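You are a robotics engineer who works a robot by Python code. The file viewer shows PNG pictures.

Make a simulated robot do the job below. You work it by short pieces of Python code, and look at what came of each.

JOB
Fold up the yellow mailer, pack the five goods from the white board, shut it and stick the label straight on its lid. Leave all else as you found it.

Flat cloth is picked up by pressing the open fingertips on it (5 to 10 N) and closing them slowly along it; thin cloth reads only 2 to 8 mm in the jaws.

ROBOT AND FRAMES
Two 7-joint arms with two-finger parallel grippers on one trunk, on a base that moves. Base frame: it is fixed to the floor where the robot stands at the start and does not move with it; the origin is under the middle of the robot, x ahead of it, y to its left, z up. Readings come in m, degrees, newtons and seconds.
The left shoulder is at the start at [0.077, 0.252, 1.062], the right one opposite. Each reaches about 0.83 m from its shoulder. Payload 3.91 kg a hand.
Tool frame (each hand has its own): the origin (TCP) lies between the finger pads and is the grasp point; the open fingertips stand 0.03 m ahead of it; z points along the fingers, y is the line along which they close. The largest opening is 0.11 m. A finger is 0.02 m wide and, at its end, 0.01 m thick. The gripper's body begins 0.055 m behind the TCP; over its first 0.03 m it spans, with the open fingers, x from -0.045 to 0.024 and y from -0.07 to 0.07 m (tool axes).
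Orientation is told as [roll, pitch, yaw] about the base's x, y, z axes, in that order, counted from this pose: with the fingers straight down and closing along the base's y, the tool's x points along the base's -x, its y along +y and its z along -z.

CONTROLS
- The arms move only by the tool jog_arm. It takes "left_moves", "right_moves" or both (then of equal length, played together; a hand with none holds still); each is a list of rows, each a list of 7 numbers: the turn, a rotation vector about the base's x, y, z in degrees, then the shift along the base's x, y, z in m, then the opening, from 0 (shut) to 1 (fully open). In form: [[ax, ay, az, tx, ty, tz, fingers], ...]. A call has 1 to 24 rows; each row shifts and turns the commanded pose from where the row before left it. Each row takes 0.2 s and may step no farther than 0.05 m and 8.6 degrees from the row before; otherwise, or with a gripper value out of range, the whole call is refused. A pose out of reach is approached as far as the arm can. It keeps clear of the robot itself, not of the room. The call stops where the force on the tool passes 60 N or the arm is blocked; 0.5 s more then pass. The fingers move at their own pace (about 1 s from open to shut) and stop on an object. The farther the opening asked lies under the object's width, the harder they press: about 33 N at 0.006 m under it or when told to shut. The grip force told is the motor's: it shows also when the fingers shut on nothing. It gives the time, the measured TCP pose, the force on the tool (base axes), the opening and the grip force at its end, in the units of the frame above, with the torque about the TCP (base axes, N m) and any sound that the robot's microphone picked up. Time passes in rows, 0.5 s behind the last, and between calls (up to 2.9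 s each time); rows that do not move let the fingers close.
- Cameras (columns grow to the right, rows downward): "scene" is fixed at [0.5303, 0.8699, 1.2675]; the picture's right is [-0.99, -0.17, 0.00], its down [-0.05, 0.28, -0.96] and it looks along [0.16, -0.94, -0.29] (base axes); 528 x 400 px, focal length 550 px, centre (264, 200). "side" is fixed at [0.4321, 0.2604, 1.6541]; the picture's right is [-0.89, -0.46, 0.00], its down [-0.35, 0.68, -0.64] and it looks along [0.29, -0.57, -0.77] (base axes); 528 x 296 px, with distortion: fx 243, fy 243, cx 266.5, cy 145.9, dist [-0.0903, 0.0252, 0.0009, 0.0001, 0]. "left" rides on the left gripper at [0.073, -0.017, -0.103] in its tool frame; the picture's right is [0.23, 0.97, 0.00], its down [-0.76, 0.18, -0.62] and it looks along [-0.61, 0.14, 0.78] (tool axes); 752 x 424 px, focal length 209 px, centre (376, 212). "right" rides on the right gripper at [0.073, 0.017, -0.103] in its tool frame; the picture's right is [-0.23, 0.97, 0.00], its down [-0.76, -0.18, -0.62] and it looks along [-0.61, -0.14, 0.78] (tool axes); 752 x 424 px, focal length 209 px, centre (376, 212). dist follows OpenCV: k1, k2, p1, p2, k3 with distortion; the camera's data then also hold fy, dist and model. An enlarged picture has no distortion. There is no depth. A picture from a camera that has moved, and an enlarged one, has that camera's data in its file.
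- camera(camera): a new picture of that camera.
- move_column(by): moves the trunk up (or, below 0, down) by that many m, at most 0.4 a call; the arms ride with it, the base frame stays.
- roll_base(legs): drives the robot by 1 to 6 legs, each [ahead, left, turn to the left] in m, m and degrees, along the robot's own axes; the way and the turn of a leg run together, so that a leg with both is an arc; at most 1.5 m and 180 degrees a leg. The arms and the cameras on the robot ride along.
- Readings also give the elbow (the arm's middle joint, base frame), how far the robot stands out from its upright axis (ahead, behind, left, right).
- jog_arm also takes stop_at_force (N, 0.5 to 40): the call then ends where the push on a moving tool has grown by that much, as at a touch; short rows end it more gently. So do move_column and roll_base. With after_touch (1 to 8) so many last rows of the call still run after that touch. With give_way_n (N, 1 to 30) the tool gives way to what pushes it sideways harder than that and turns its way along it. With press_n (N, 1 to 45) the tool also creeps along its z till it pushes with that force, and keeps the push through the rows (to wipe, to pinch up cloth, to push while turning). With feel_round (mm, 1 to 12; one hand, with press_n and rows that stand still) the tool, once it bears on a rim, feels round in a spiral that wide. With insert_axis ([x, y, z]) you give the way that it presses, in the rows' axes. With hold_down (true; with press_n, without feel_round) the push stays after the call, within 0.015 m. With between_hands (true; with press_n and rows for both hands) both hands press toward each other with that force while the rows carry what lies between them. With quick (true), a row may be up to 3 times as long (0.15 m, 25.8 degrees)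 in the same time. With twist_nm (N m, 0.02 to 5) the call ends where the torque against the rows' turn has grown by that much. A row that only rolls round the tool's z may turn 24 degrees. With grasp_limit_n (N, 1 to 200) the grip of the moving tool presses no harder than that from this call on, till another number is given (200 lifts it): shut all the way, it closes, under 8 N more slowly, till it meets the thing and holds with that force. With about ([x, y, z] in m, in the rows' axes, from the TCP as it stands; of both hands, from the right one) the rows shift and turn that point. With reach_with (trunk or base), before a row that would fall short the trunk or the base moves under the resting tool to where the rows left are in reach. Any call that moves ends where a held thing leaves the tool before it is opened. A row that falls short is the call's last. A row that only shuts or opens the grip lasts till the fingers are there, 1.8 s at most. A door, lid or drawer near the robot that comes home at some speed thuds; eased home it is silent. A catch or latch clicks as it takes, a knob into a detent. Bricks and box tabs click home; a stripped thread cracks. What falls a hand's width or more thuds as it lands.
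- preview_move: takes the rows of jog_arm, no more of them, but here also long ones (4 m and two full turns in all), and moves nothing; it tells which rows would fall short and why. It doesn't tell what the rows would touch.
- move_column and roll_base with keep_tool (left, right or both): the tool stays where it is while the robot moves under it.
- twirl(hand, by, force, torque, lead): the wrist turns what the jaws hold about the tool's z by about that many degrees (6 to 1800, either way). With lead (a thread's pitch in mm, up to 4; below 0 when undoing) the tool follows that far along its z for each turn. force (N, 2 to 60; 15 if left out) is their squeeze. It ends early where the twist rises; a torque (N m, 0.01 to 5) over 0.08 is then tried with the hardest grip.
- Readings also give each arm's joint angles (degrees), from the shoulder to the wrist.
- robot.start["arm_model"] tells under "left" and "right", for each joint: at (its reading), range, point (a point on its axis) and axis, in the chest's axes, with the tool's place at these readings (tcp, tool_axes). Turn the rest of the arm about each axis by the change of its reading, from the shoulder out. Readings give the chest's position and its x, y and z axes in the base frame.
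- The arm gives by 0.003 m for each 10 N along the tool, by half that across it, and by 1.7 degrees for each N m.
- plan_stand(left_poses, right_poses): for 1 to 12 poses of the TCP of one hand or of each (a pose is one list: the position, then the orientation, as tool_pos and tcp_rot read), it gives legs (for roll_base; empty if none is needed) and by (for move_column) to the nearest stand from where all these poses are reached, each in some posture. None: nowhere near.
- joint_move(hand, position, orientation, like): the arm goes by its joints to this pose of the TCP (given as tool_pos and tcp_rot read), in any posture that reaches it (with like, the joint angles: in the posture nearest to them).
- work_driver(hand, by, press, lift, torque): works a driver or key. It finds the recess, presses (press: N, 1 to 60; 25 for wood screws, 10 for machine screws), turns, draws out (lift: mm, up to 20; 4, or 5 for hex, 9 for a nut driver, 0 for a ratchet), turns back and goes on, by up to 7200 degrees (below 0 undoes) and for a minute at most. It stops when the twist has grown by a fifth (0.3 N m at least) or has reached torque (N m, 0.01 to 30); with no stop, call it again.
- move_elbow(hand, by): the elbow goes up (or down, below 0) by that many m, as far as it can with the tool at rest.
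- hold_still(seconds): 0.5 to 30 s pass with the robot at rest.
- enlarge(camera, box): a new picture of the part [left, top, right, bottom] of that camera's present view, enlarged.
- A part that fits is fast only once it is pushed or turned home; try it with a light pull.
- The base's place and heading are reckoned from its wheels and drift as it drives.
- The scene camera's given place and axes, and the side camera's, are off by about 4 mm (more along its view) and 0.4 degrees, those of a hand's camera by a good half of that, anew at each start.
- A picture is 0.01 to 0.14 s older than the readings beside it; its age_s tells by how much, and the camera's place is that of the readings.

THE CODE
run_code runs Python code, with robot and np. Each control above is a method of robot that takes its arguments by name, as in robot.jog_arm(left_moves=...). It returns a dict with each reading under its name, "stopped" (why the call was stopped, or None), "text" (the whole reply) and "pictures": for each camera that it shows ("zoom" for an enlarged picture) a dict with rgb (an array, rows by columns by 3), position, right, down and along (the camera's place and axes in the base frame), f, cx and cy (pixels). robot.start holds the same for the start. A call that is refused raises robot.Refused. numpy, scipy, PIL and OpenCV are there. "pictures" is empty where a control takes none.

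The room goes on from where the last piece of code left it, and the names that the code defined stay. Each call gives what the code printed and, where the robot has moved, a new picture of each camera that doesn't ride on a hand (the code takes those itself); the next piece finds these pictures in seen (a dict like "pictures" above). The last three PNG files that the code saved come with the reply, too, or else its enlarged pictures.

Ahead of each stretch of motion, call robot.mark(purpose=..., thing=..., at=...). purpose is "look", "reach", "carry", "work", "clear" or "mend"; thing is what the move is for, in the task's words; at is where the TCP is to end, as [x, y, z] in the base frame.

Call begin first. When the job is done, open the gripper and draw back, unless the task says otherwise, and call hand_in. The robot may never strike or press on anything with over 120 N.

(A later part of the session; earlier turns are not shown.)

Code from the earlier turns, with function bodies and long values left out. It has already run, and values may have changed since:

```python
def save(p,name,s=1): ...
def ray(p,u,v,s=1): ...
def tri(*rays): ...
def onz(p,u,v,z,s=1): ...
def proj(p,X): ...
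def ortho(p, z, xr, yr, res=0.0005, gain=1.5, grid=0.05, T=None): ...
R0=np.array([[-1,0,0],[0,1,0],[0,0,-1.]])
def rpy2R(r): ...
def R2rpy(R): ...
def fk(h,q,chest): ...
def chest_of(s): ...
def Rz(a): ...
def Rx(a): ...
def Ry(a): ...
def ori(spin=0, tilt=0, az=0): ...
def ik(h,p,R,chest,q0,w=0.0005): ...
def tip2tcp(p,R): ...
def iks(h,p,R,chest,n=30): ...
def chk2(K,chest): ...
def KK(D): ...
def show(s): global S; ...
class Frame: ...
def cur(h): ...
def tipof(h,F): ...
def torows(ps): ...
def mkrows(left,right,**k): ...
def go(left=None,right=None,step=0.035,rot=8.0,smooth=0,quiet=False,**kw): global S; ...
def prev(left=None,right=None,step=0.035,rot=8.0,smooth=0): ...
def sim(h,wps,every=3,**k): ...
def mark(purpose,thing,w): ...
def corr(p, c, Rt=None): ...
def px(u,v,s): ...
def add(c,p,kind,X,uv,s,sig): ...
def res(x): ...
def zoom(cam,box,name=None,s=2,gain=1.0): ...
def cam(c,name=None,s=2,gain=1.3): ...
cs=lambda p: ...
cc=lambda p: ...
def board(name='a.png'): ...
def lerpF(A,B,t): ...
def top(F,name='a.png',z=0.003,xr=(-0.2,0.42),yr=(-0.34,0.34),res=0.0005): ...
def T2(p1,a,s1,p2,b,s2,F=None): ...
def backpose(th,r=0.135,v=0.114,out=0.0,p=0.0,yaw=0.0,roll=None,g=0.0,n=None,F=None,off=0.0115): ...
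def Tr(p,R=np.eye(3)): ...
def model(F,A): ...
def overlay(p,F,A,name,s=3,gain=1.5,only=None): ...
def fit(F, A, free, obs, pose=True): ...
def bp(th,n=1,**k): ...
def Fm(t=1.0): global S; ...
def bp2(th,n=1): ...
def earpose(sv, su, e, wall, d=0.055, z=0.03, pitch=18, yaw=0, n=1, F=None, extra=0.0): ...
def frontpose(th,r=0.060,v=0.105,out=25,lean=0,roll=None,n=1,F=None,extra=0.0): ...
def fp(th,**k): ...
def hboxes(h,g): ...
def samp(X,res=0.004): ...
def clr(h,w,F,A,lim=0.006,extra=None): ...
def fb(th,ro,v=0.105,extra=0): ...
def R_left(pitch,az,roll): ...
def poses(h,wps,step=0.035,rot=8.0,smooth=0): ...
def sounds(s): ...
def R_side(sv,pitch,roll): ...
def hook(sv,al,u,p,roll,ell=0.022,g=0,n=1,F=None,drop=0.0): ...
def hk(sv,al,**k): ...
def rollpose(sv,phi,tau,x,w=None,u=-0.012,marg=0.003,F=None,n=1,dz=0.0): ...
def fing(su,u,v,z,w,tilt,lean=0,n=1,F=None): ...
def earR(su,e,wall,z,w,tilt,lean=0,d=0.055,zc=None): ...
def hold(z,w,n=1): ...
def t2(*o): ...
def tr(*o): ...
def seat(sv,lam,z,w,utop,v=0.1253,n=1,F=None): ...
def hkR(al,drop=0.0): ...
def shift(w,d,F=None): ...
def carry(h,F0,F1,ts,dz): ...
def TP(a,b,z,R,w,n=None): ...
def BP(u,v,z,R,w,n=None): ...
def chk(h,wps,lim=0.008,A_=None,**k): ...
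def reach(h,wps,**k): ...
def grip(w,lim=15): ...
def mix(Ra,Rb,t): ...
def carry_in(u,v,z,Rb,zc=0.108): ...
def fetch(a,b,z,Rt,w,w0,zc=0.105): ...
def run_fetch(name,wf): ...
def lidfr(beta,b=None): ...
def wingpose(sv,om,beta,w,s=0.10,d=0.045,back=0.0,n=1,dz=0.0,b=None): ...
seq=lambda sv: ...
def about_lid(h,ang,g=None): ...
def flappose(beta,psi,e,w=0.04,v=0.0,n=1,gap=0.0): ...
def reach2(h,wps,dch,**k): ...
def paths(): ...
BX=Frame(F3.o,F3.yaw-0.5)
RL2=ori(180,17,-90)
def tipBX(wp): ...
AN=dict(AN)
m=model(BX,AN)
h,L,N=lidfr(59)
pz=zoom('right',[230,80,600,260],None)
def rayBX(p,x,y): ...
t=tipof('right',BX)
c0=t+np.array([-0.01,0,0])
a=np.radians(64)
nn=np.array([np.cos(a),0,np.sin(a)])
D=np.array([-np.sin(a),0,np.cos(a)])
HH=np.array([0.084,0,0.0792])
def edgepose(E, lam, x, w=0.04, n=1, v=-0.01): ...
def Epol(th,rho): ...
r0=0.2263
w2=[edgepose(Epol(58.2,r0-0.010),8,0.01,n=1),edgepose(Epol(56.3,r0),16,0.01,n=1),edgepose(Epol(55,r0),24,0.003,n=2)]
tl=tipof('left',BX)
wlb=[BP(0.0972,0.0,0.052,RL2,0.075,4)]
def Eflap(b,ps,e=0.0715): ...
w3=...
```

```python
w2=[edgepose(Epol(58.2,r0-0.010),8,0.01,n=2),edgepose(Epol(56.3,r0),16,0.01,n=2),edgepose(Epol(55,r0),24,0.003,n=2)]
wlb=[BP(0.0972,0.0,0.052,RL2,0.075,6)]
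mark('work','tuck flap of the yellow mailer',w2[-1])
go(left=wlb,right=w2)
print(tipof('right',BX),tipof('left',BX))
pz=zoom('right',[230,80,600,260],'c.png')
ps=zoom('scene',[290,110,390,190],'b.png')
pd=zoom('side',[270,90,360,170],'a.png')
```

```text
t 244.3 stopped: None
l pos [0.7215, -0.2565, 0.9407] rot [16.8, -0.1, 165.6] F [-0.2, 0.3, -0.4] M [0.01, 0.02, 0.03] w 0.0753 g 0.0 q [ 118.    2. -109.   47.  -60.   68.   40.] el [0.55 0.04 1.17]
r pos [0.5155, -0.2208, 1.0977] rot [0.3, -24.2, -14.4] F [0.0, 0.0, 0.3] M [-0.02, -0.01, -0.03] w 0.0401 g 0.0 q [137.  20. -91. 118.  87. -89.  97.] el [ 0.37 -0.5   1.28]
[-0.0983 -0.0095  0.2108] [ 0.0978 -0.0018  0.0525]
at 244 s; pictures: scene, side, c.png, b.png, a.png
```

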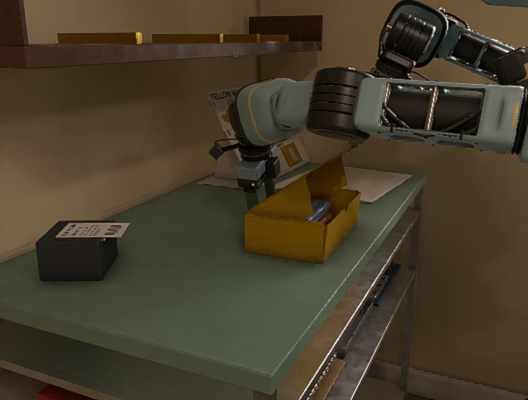

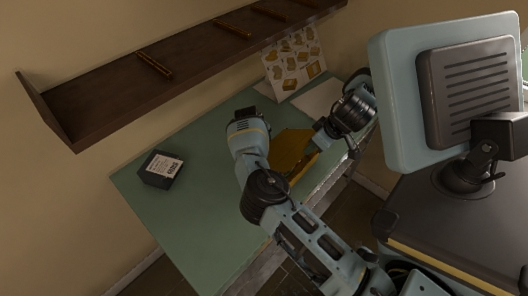

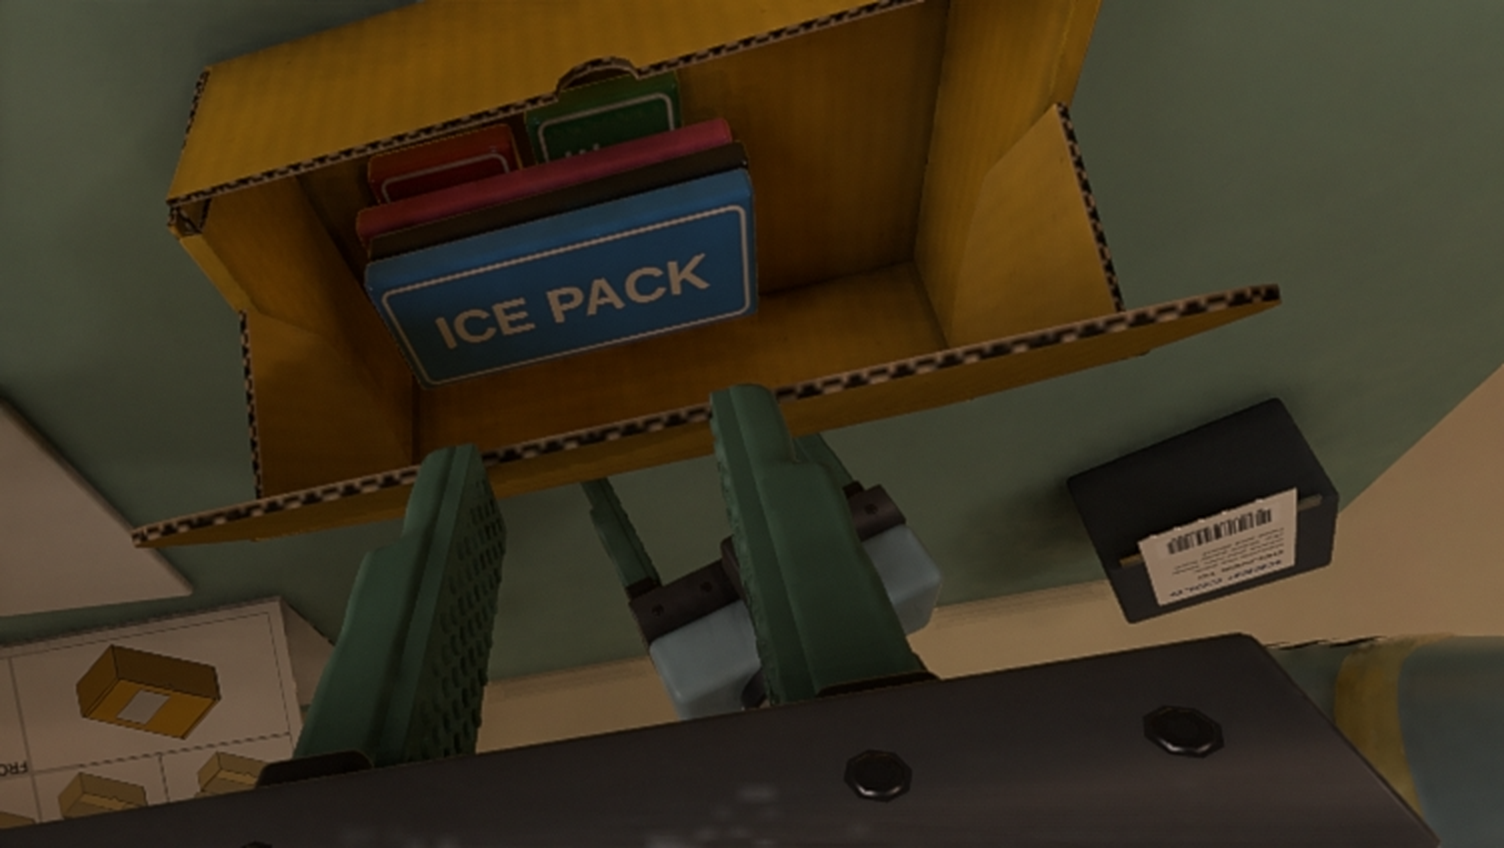

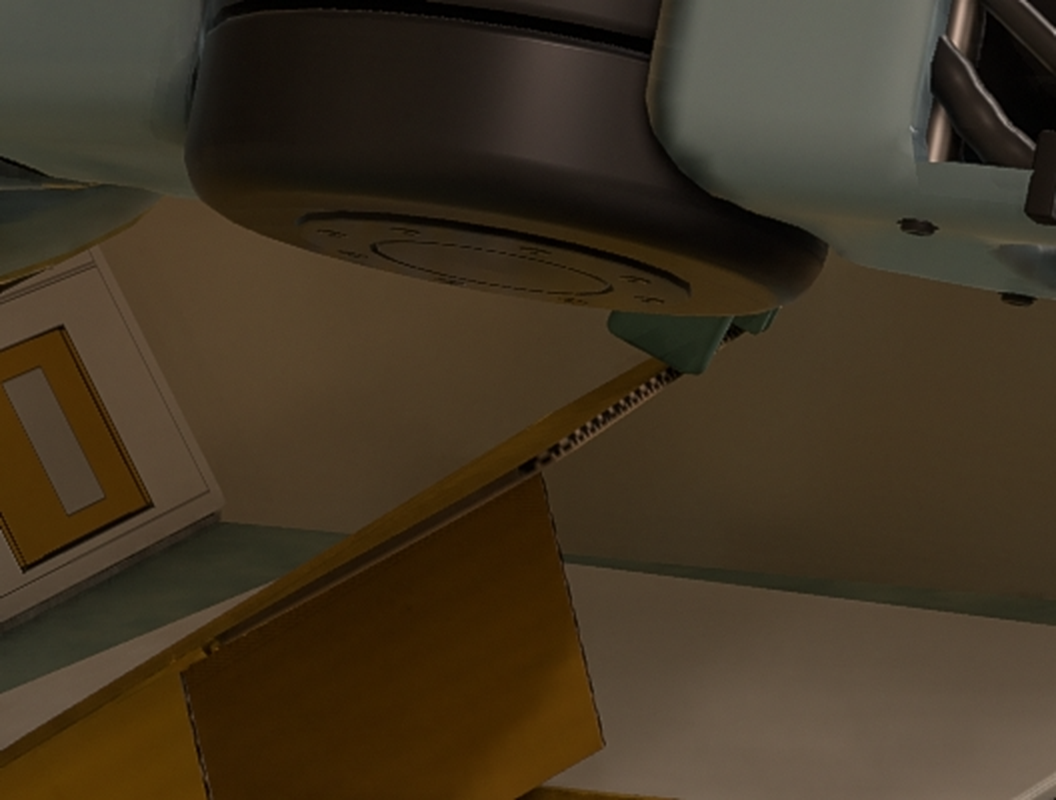

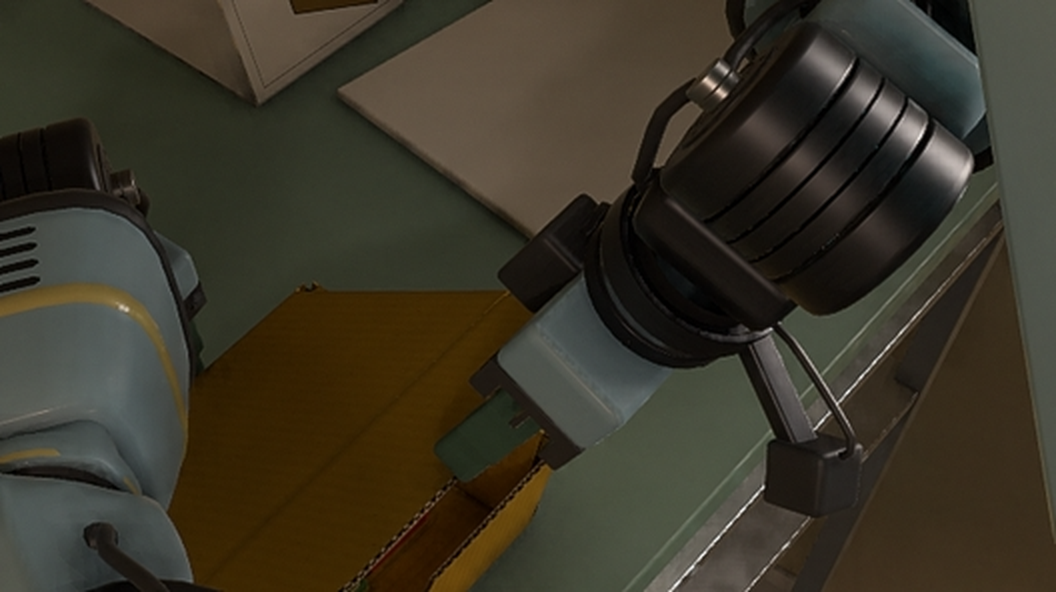

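```python
t=tipof('right',BX); R=ori(0,24.2,0)
for nm,(x,y) in {'e1':(400,486),'e2':(500,462),'e3':(690,421),'e4':(800,398)}.items():
    o,d=rayBX(pz,x,y); s=((t-o)@R[:,2])/(d@R[:,2]); P=o+s*d
    print(nm,np.round(P,4),'x on face',round((P-t)@R[:,0],4),'rho',round(np.hypot(P[0]-HH[0],P[2]-HH[2]),4),'th',np.degrees(np.arctan2(HH[0]-P[0],P[2]-HH[2])))
for nm,(x,y) in {'fw1':(185,197),'fw2':(500,112),'fw3':(700,58)}.items():
    o,d=rayBX(pz,x,y); s=(0.0792-o[2])/d[2]; print(nm,np.round(o+s*d,4))
```

```text
e1 [-0.1047 -0.0464  0.2079] x on face 0.0071 rho 0.2284 th 55.697431427256554
e2 [-0.1053 -0.0272  0.2077] x on face 0.0077 rho 0.2288 th 55.82432395696334
e3 [-0.1054  0.0071  0.2076] x on face 0.0079 rho 0.2289 th 55.868515731608746
e4 [-0.1054  0.0259  0.2076] x on face 0.0078 rho 0.2288 th 55.86390362487086
fw1 [-0.0879 -0.1198  0.0792]
fw2 [-0.0878 -0.027   0.0792]
fw3 [-0.0878  0.0269  0.0792]
at 244 s; pictures: none, as the robot has not moved
```

```python
def Es(b,ps,slack,e=0.0715):
    E=np.array(Eflap(b,ps,e)); a=np.radians(b)
    return E+slack*np.array([np.sin(a),-np.cos(a)])
w3=[edgepose(Epol(55.8,0.2287),32,0.004,n=1),edgepose(Epol(55.9,0.2280),40,0.002,n=1),edgepose(Epol(56.2,0.2250),47,0.002,n=1),
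    edgepose(Epol(57.5,0.2210),47,0.002,n=2),edgepose(Es(55,18,0.006),47,0.002,n=2),edgepose(Es(56,30,0.006),47,0.002,n=2),
    edgepose(Es(57.3,45,0.005),47,0.002,n=2),edgepose(Es(58.5,60,0.004),47,0.002,n=2)]
for w in w3: print(tipBX(w))
reach('right',w3,smooth=1)
r=prev(right=w3)
mark('work','tuck flap of the yellow mailer',w3[-1])
go(right=w3)
print(tipof('right',BX),tipof('left',BX))
pz=zoom('right',[230,80,600,260],'c.png')
ps=zoom('scene',[270,130,390,230],'b.png')
pd=zoom('side',[260,100,360,190],'a.png')
```

```text
[-0.1018 -0.01    0.2099]
[-0.1033 -0.01    0.2083]
[-0.1016 -0.01    0.2058]
[-0.101  -0.01    0.1994]
[-0.1047 -0.01    0.1867]
[-0.1091 -0.01    0.1687]
[-0.1103 -0.01    0.1462]
[-0.1058 -0.01    0.1252]
n 14 err 0.0 qmin [ 131.   13. -108.  118.   52.  -94.   97.] qmax [139.  20. -91. 134.  87. -89. 124.] elbow b -0.39 -0.35
rows 13 every row is in reach
t 247.3 stopped: None
l pos [0.723, -0.2549, 0.941] rot [16.5, 0.3, 165.5] F [7.2, 0.1, 0.6] M [-0.02, 0.01, -0.09] w 0.0753 g 0.3 q [ 120.    1. -112.   46.  -58.   67.   39.] el [0.55 0.04 1.18]
r pos [0.4979, -0.2173, 1.0055] rot [0.1, -46.9, -14.4] F [-3.5, 0.8, 1.3] M [0.02, 0.03, 0.02] w 0.0401 g 0.0 q [ 132.   12. -109.  134.   52.  -93.  125.] el [ 0.4  -0.47  1.25]
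[-0.1066 -0.0106  0.1255] [0.099  0.0003 0.0527]
at 247 s; pictures: scene, side, c.png, b.png, a.png
```

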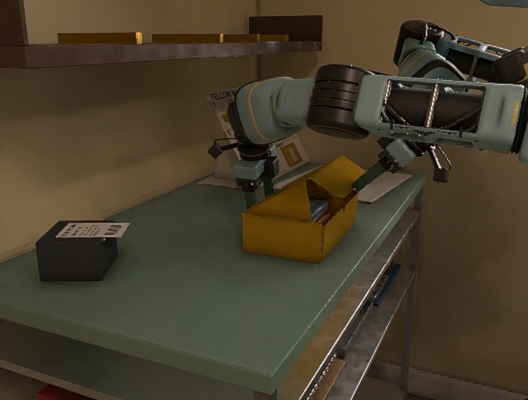

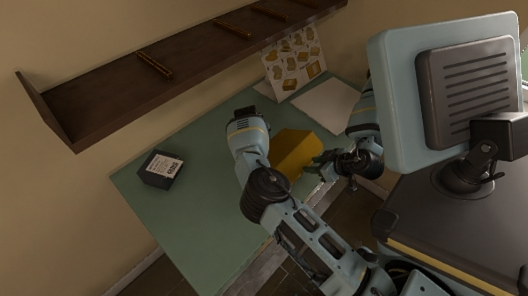

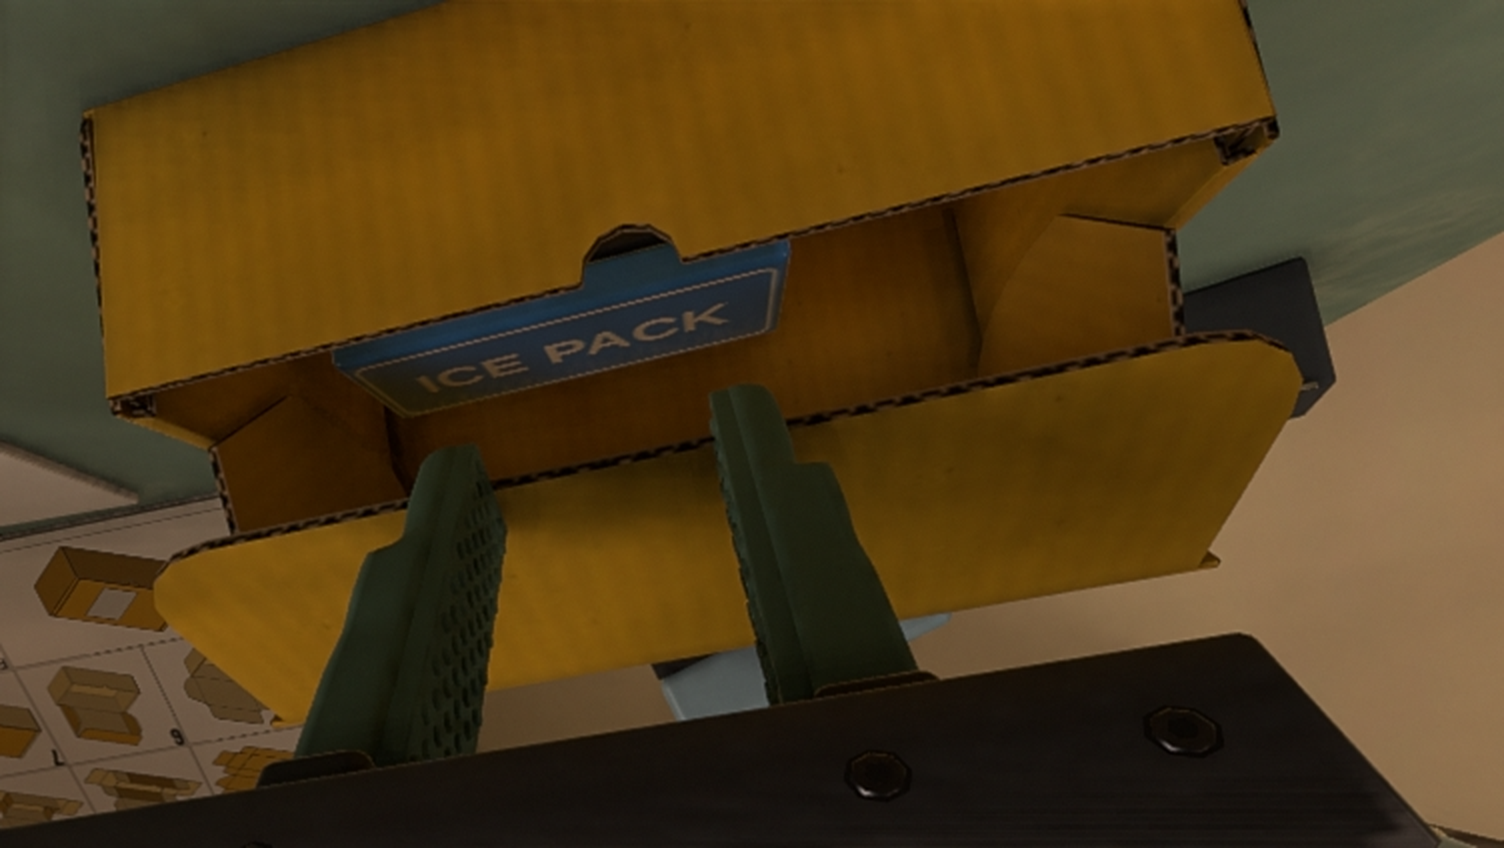

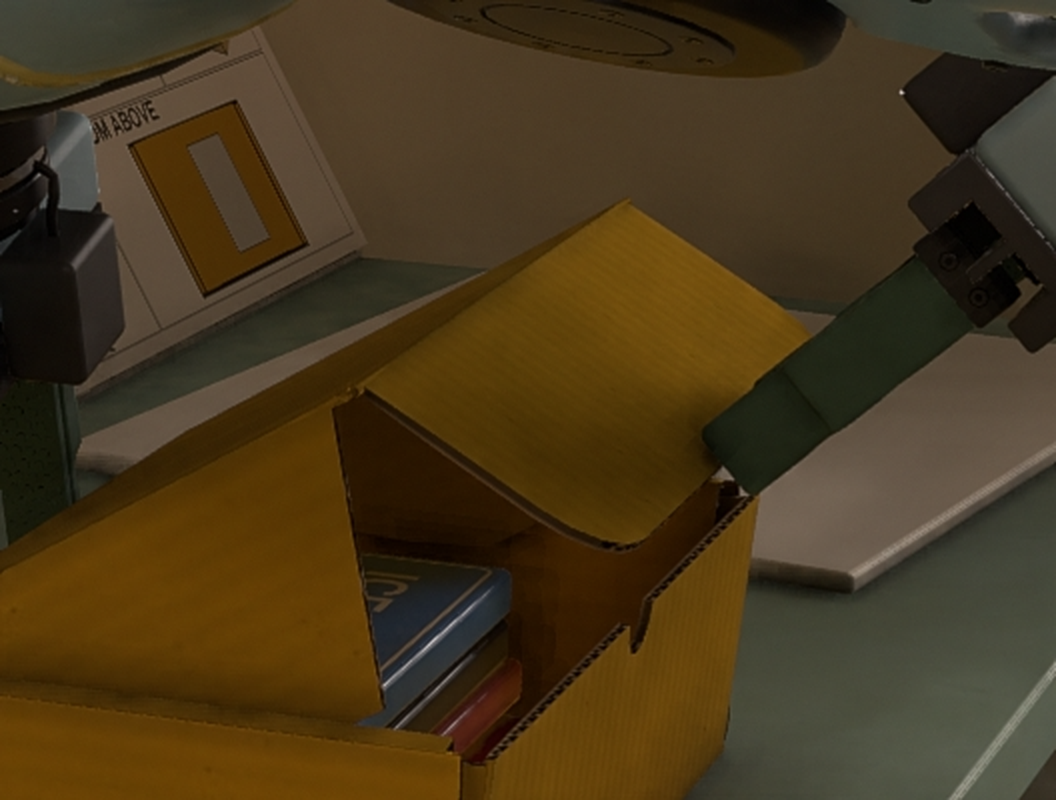

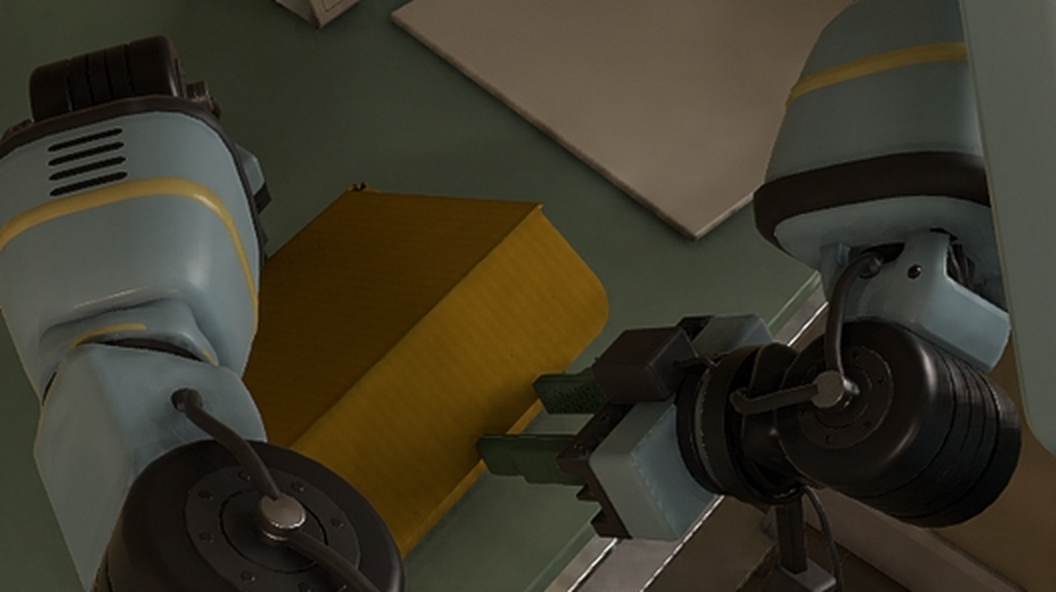

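```python
t=tipof('right',BX); R=ori(0,46.9,0)
Es_=[]
for nm,(x,y) in {'e1':(380,515),'e2':(520,484),'e3':(690,449),'e4':(820,421)}.items():
    o,d=rayBX(pz,x,y); s=((t-o)@R[:,2])/(d@R[:,2]); P=o+s*d; Es_.append(P)
    print(nm,np.round(P,4),'x on face',round((P-t)@R[:,0],4))
for nm,(x,y) in {'fw1':(125,400),'fw2':(500,305),'fw3':(760,245),'fw4':(1200,136)}.items():
    o,d=rayBX(pz,x,y); s=(0.0792-o[2])/d[2]; print(nm,np.round(o+s*d,4))
for nm,(x,y) in {'fb1':(90,112),'fb2':(430,2)}.items():
    o,d=rayBX(pz,x,y); s=(0.0-o[2])/d[2]; print(nm,np.round(o+s*d,4))
for nm,(x,y),vv in (('crL',(1218,563),0.117),('crR',(272,722),-0.117)):
    o,d=rayBX(pz,x,y); s=(vv-o[1])/d[1]; print(nm,np.round(o+s*d,4))
print(np.round(BX.l(tr((pz,(1218,563)),(ps,(345,396)))[0] if isinstance(tr((pz,(1218,563)),(ps,(345,396))),tuple) else tr((pz,(1218,563)),(ps,(345,396)))),4))
print(np.round(BX.l(tr((pz,(272,722)),(ps,(628,200)))[0] if isinstance(tr((pz,(272,722)),(ps,(628,200))),tuple) else tr((pz,(272,722)),(ps,(628,200)))),4))
```

```text
e1 [-0.1065 -0.0541  0.1256] x on face -0.0001
e2 [-0.1069 -0.0265  0.1252] x on face 0.0004
e3 [-0.1069  0.005   0.1252] x on face 0.0005
e4 [-0.1071  0.0279  0.125 ] x on face 0.0007
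fw1 [-0.0789 -0.1238  0.0792]
fw2 [-0.082  -0.0298  0.0792]
fw3 [-0.0812  0.0268  0.0792]
fw4 [-0.0832  0.1114  0.0792]
fb1 [-0.0728 -0.1285  0.    ]
fb2 [-0.0757 -0.036   0.    ]
crL [-0.0451  0.117   0.1603]
crR [-0.0445 -0.117   0.1599]
[-0.0429  0.1181  0.16  ]
[-0.0425 -0.1184  0.16  ]
at 247 s; pictures: none, as the robot has not moved
```

```python
for a_,b_ in (((1276,122),(487,762)),((108,402),(752,497))):
    r=tr((pz,a_),(ps,b_)); r=r[0] if isinstance(r,tuple) else r; print(np.round(BX.l(r),4))
H2=np.array([0.088,0.079])
def E2(b,ps,e):
    a=np.radians(b); c=np.radians(b+ps)
    return np.array([H2[0]-0.154*np.sin(a)-e*np.sin(c),H2[1]+0.154*np.cos(a)+e*np.cos(c)])
w4=[edgepose(E2(59.2,69,0.073),47,0.0005,n=1),edgepose(E2(60,77,0.073),45,0.0005,n=1),
    edgepose(E2(60.8,84,0.0625),37,-0.01,n=1),edgepose(E2(61.5,91,0.0625),29,-0.01,n=1),edgepose(E2(62.2,96.5,0.0625),21,-0.01,n=1),
    edgepose(E2(63.2,99,0.0625),13,-0.01,n=1),edgepose(E2(64.6,98,0.0625),7,-0.01,n=1),edgepose(E2(65.8,96.5,0.0625),4,-0.01,n=1)]
for w in w4: print(tipBX(w))
reach('right',w4,smooth=1)
r=prev(right=w4)
mark('work','tuck flap of the yellow mailer',w4[-1])
go(right=w4)
print(tipof('right',BX),tipof('left',BX))
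pz=zoom('right',[230,80,600,260],'c.png')
ps=zoom('scene',[290,160,380,235],'b.png')
pd=zoom('side',[260,100,360,190],'a.png')
```

```text
[-0.0818  0.1258  0.0789]
[-0.0787 -0.1286  0.0773]
[-0.1013 -0.01    0.1131]
[-0.0948 -0.01    0.103 ]
[-0.0904 -0.01    0.097 ]
[-0.0849 -0.01    0.0922]
[-0.0803 -0.01    0.089 ]
[-0.0783 -0.01    0.0867]
[-0.0797 -0.01    0.0842]
[-0.0814 -0.01    0.0819]
n 9 err 0.0 qmin [ 123.   12. -111.  104.   50.  -93.   84.] qmax [132.  19. -99. 134.  92. -79. 125.] elbow b -0.38 -0.34
rows 8 every row is in reach
t 249.2 stopped: None
l pos [0.7229, -0.2556, 0.9414] rot [16.4, 0.2, 165.6] F [2.2, -0.1, 1.2] M [0.08, -0.06, -0.08] w 0.0753 g 0.5 q [ 119.    1. -112.   46.  -58.   67.   39.] el [0.55 0.03 1.18]
r pos [0.5425, -0.2286, 0.9711] rot [-0.3, -4.1, -14.1] F [-1.2, 0.4, 0.3] M [-0.01, 0.03, 0.03] w 0.0399 g 0.0 q [ 124.   18. -101.  103.   93.  -80.   84.] el [ 0.39 -0.5   1.21]
[-0.0803 -0.0107  0.0817] [ 0.0991 -0.0003  0.0531]
at 249 s; pictures: scene, side, c.png, b.png, a.png
```

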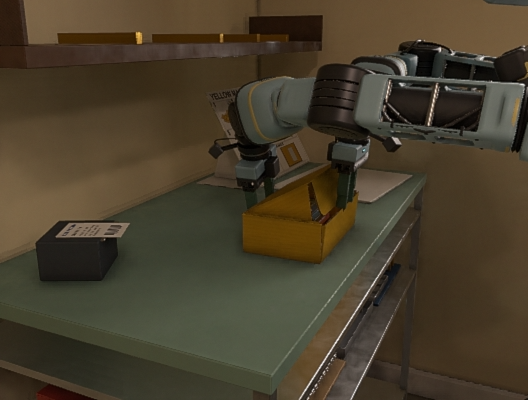

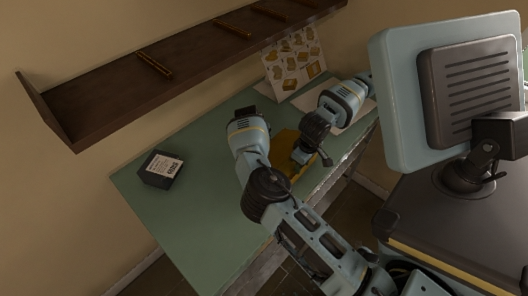

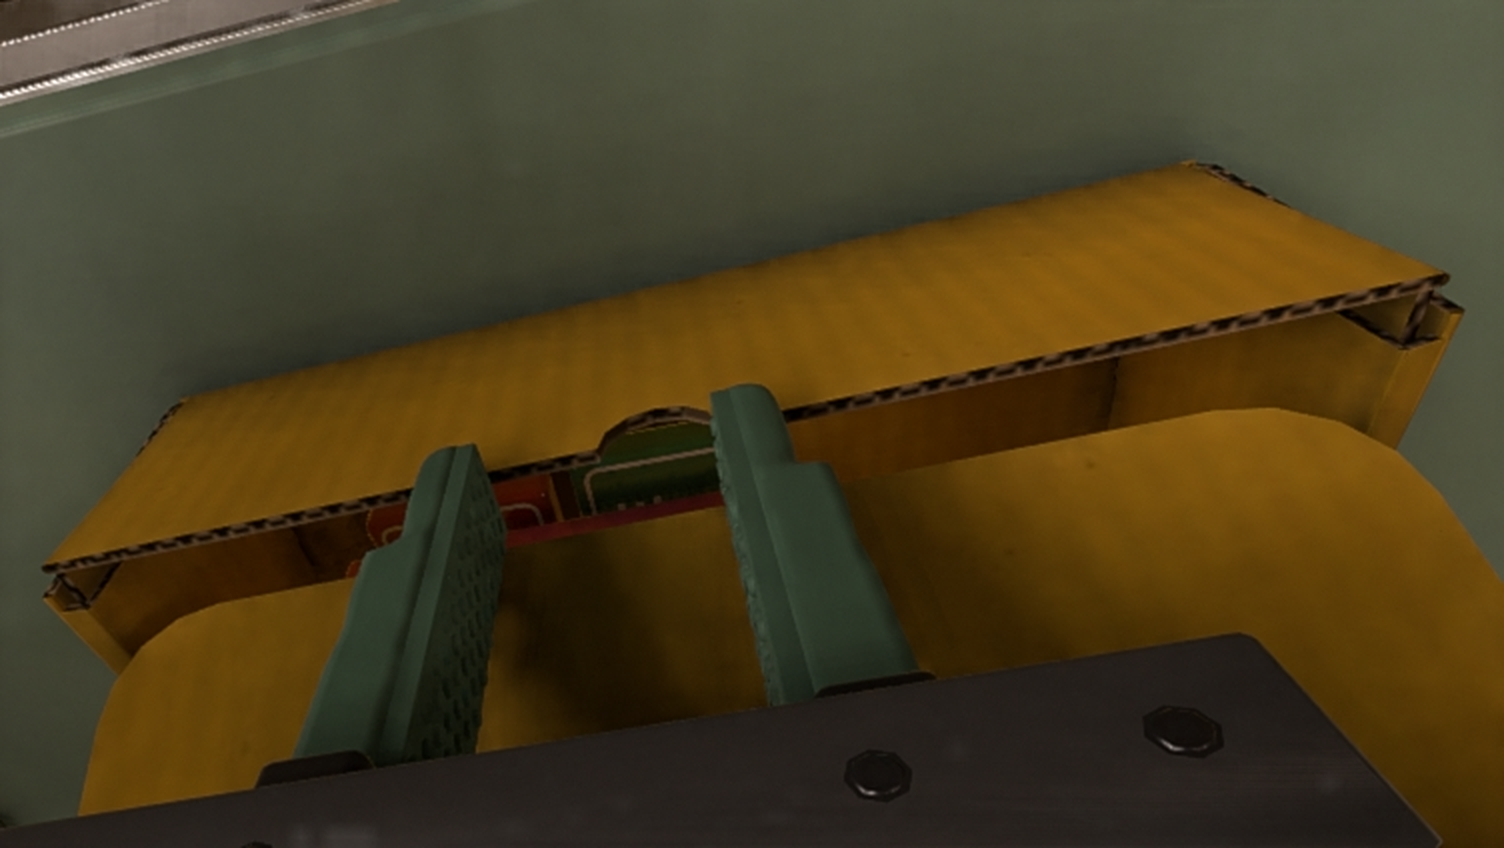

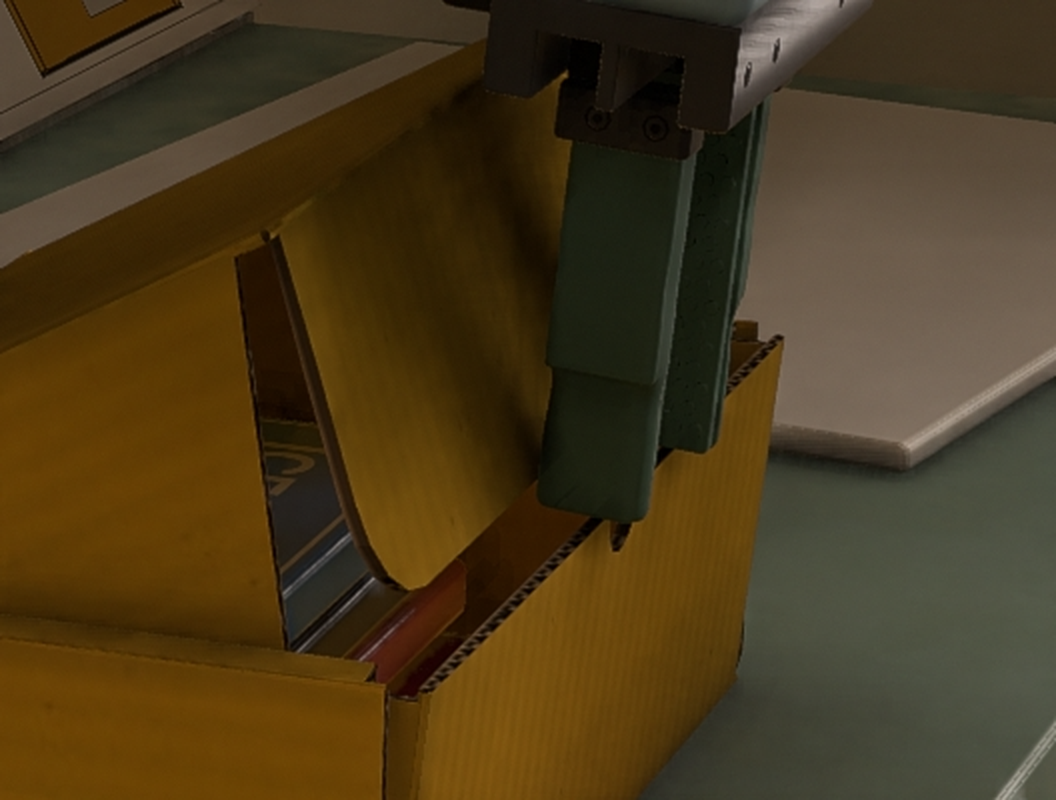

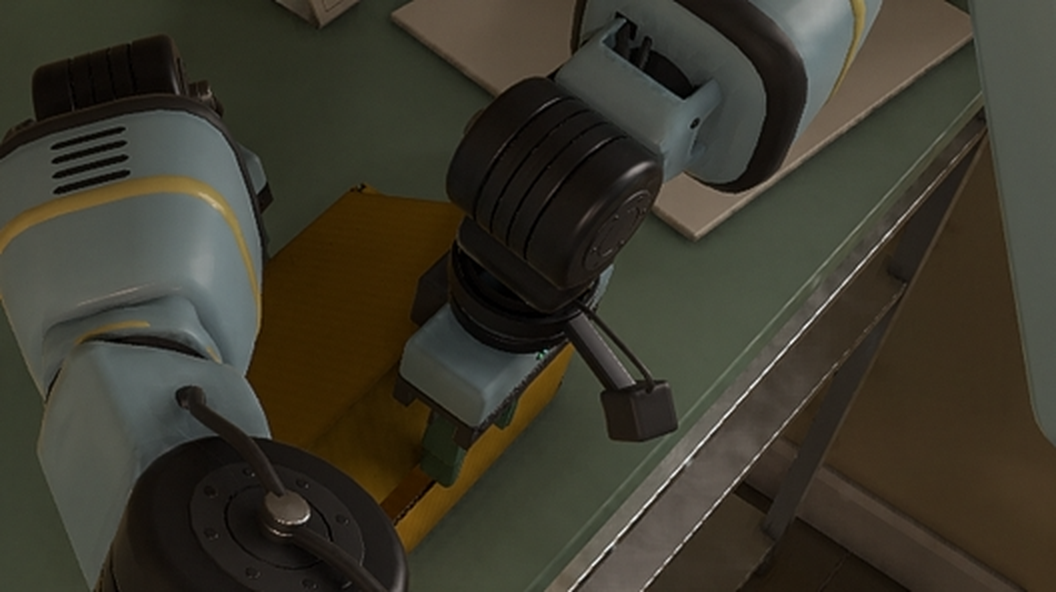

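```python
r=tr((pz,(1250,408)),(ps,(410,590))); r=r[0] if isinstance(r,tuple) else r; print('edge',np.round(BX.l(r),4))
o,d=rayBX(ps,265,236); s=(0.117-o[1])/d[1]; P=o+s*d; print('crease',np.round(P,4),'beta',np.degrees(np.arctan2(H2[0]-P[0],P[2]-H2[1])))
o,d=rayBX(ps,428,690); s=(0.1248-o[1])/d[1]; print('fw',np.round(o+s*d,4))
def lidpt(b,s,gap=0.0):
    a=np.radians(b); return np.array([H2[0]-s*np.sin(a)+(gap+0.0015)*np.cos(a),H2[1]+s*np.cos(a)+(gap+0.0015)*np.sin(a)])
RP=ori(180,20,-158)
print(RP)
def tipbox(R,w):
    return np.array([R@np.array([sx*0.01,sy*(w/2+0.01),0]) for sx in (-1,1) for sy in (-1,1)])
def onlid(b,s,gap,R,w,v=0.02,n=1):
    a=np.radians(b); nn=np.array([np.cos(a),0,np.sin(a)])
    off=-(tipbox(R,w)@nn).min()
    p=lidpt(b,s,gap+off); return BP(p[0],v,p[1],R,w,n)
wl=[BP(0.104,0.002,0.075,RL2,0.06,1),BP(0.098,0.006,0.112,mix(RL2,RP,0.25),0.04,1),onlid(63,0.045,0.016,mix(RL2,RP,0.55),0.02,v=0.012,n=1),
    onlid(63,0.085,0.013,mix(RL2,RP,0.85),0.02,n=1),onlid(63,0.102,0.005,RP,0.02,n=1),onlid(67,0.103,0,RP,0.02,n=1),onlid(71,0.103,0,RP,0.02,n=1),onlid(75,0.103,0,RP,0.02,n=1)]
for w in wl: print(tipBX(w))
reach('left',wl,smooth=1)
r=prev(left=wl)
```

```text
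edge [-0.0712  0.0975  0.0876]
crease [-0.049   0.117   0.1551] beta 60.955588978629876
fw [-0.0831  0.1248  0.0794]
[[ 0.9482  0.0209 -0.3171]
 [-0.0209 -0.9915 -0.1281]
 [-0.3171  0.1281 -0.9397]]
[0.104 0.002 0.075]
[0.098 0.006 0.112]
[0.0589 0.012  0.121 ]
[0.0211 0.02   0.1349]
[0.0019 0.02   0.1346]
[-0.0049  0.02    0.1237]
[-0.008   0.02    0.1165]
[-0.0103  0.02    0.1102]
n 9 err 0.0 qmin [ 119.   -1. -112.   41.  -59.   67.   38.] qmax [ 128.    5. -110.   62.  -49.   89.   50.] elbow b 0.17 0.21
rows 8 every row is in reach
at 249 s; pictures: scene, side
```

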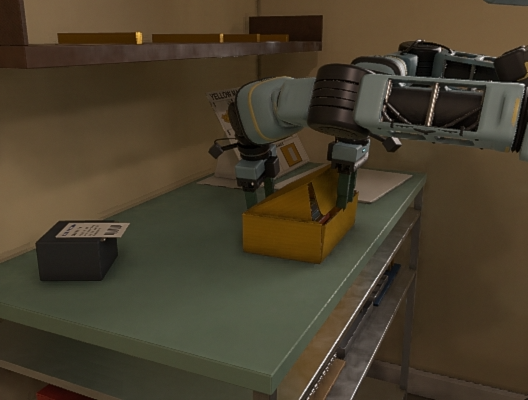

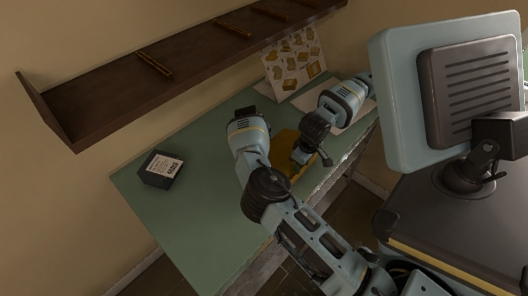

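```python
wl=[BP(0.104,0.002,0.075,RL2,0.06,1),BP(0.098,0.006,0.112,mix(RL2,RP,0.25),0.04,1),onlid(61,0.045,0.016,mix(RL2,RP,0.55),0.02,v=0.012,n=1),
    onlid(61,0.085,0.013,mix(RL2,RP,0.85),0.02,n=1),onlid(61,0.104,0.005,RP,0.02,n=1),onlid(64,0.105,0,RP,0.02,n=1),onlid(68,0.105,0,RP,0.02,n=1),onlid(72,0.105,0,RP,0.02,n=1)]
r=prev(left=wl)
mark('work','lid of the yellow mailer',wl[-1])
go(left=wl)
print(tipof('right',BX),tipof('left',BX))
pz=zoom('right',[230,80,600,260],'c.png')
ps=zoom('scene',[260,160,380,260],'b.png')
```

```text
rows 8 every row is in reach
t 251.2 stopped: None
l pos [0.6346, -0.2155, 1.0172] rot [7.8, -18.0, 164.5] F [15.4, -5.0, 27.0] M [0.28, 0.04, -0.21] w 0.0188 g 0.0 q [ 127.    5. -108.   60.  -51.   88.   50.] el [0.55 0.06 1.23]
r pos [0.5399, -0.2268, 0.9699] rot [-0.3, -3.5, -13.8] F [-7.4, 1.1, 2.4] M [0.09, 0.15, 0.13] w 0.0401 g 0.1 q [ 124.   18. -101.  103.   93.  -80.   84.] el [ 0.39 -0.5   1.21]
[-0.0836 -0.0095  0.0805] [-0.0058  0.0212  0.1294]
at 251 s; pictures: scene, side, c.png, b.png
```

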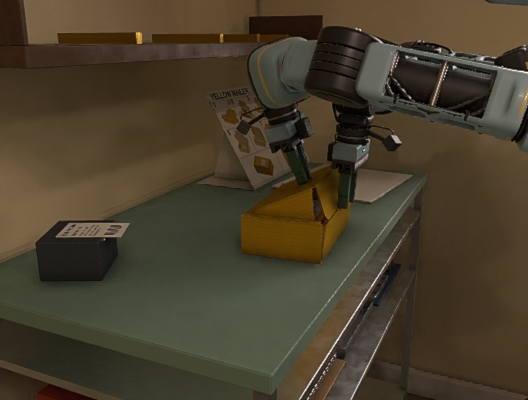

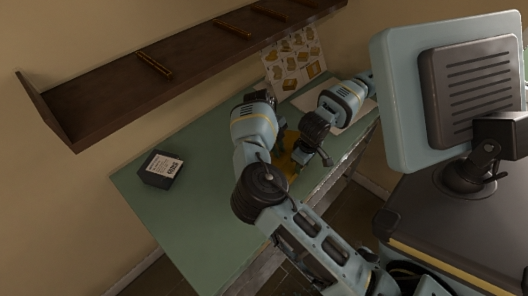

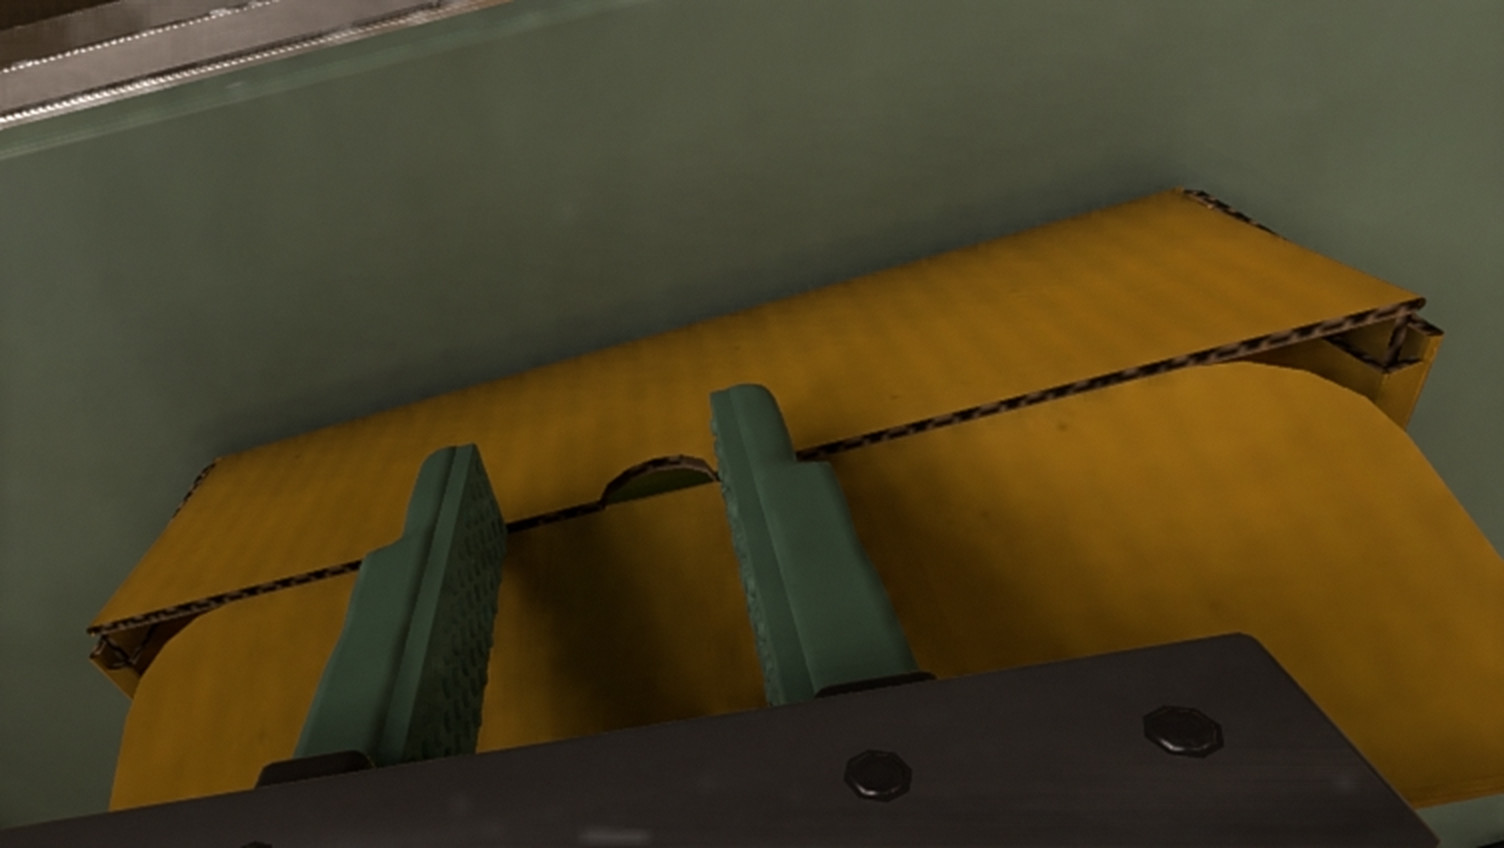

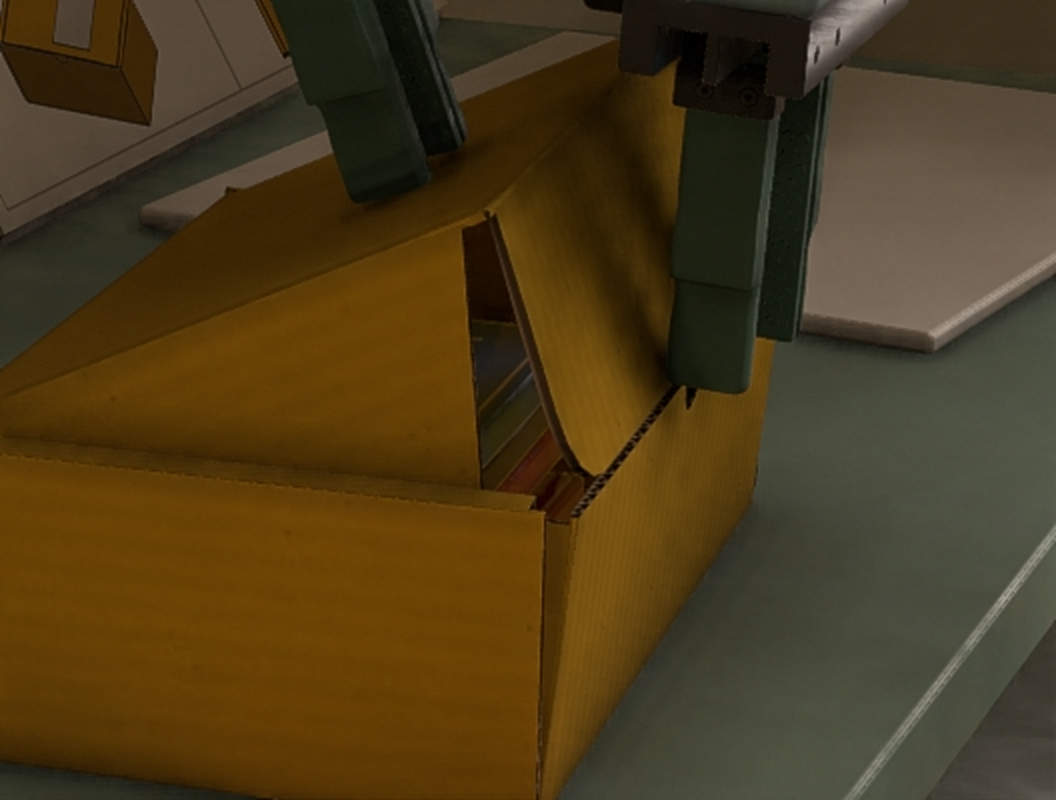

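```python
def T3(a_,b_):
    r=tr(a_,b_); r=r[0] if isinstance(r,tuple) else r; return np.round(BX.l(r),4)
print('fw TL',T3((pz,(1424,301)),(ps,(578,515))),'fw TR',T3((pz,(90,630)),(ps,(773,342))),'fw BR',T3((pz,(218,459)),(ps,(755,500))))
for nm,(x,y),z in (('TL',(1424,301),0.0792),('TR',(90,630),0.0792),('BL',(1178,187),0),('BR',(218,459),0),('m1',(540,519),0.0792),('m2',(900,433),0.0792)):
    o,d=rayBX(pz,x,y); s=(z-o[2])/d[2]; print(nm,np.round(o+s*d,4))
pl=cam('left','a.png')
z1=zoom('right',[420,130,600,230],'b.png',gain=1.4)
z2=zoom('scene',[310,195,350,230],'c.png',gain=1.6)
```

```text
fw TL [-0.0846  0.1222  0.0786] fw TR [-0.0503 -0.1588  0.0438] fw BR [-0.0608 -0.1288  0.001 ]
TL [-0.0867  0.1209  0.0792]
TR [-0.0697 -0.1264  0.0792]
BL [-0.0792  0.1246  0.    ]
BR [-0.0614 -0.1292  0.    ]
m1 [-0.0766 -0.0257  0.0792]
m2 [-0.0806  0.0407  0.0792]
at 251 s; pictures: a.png, b.png, c.png
```

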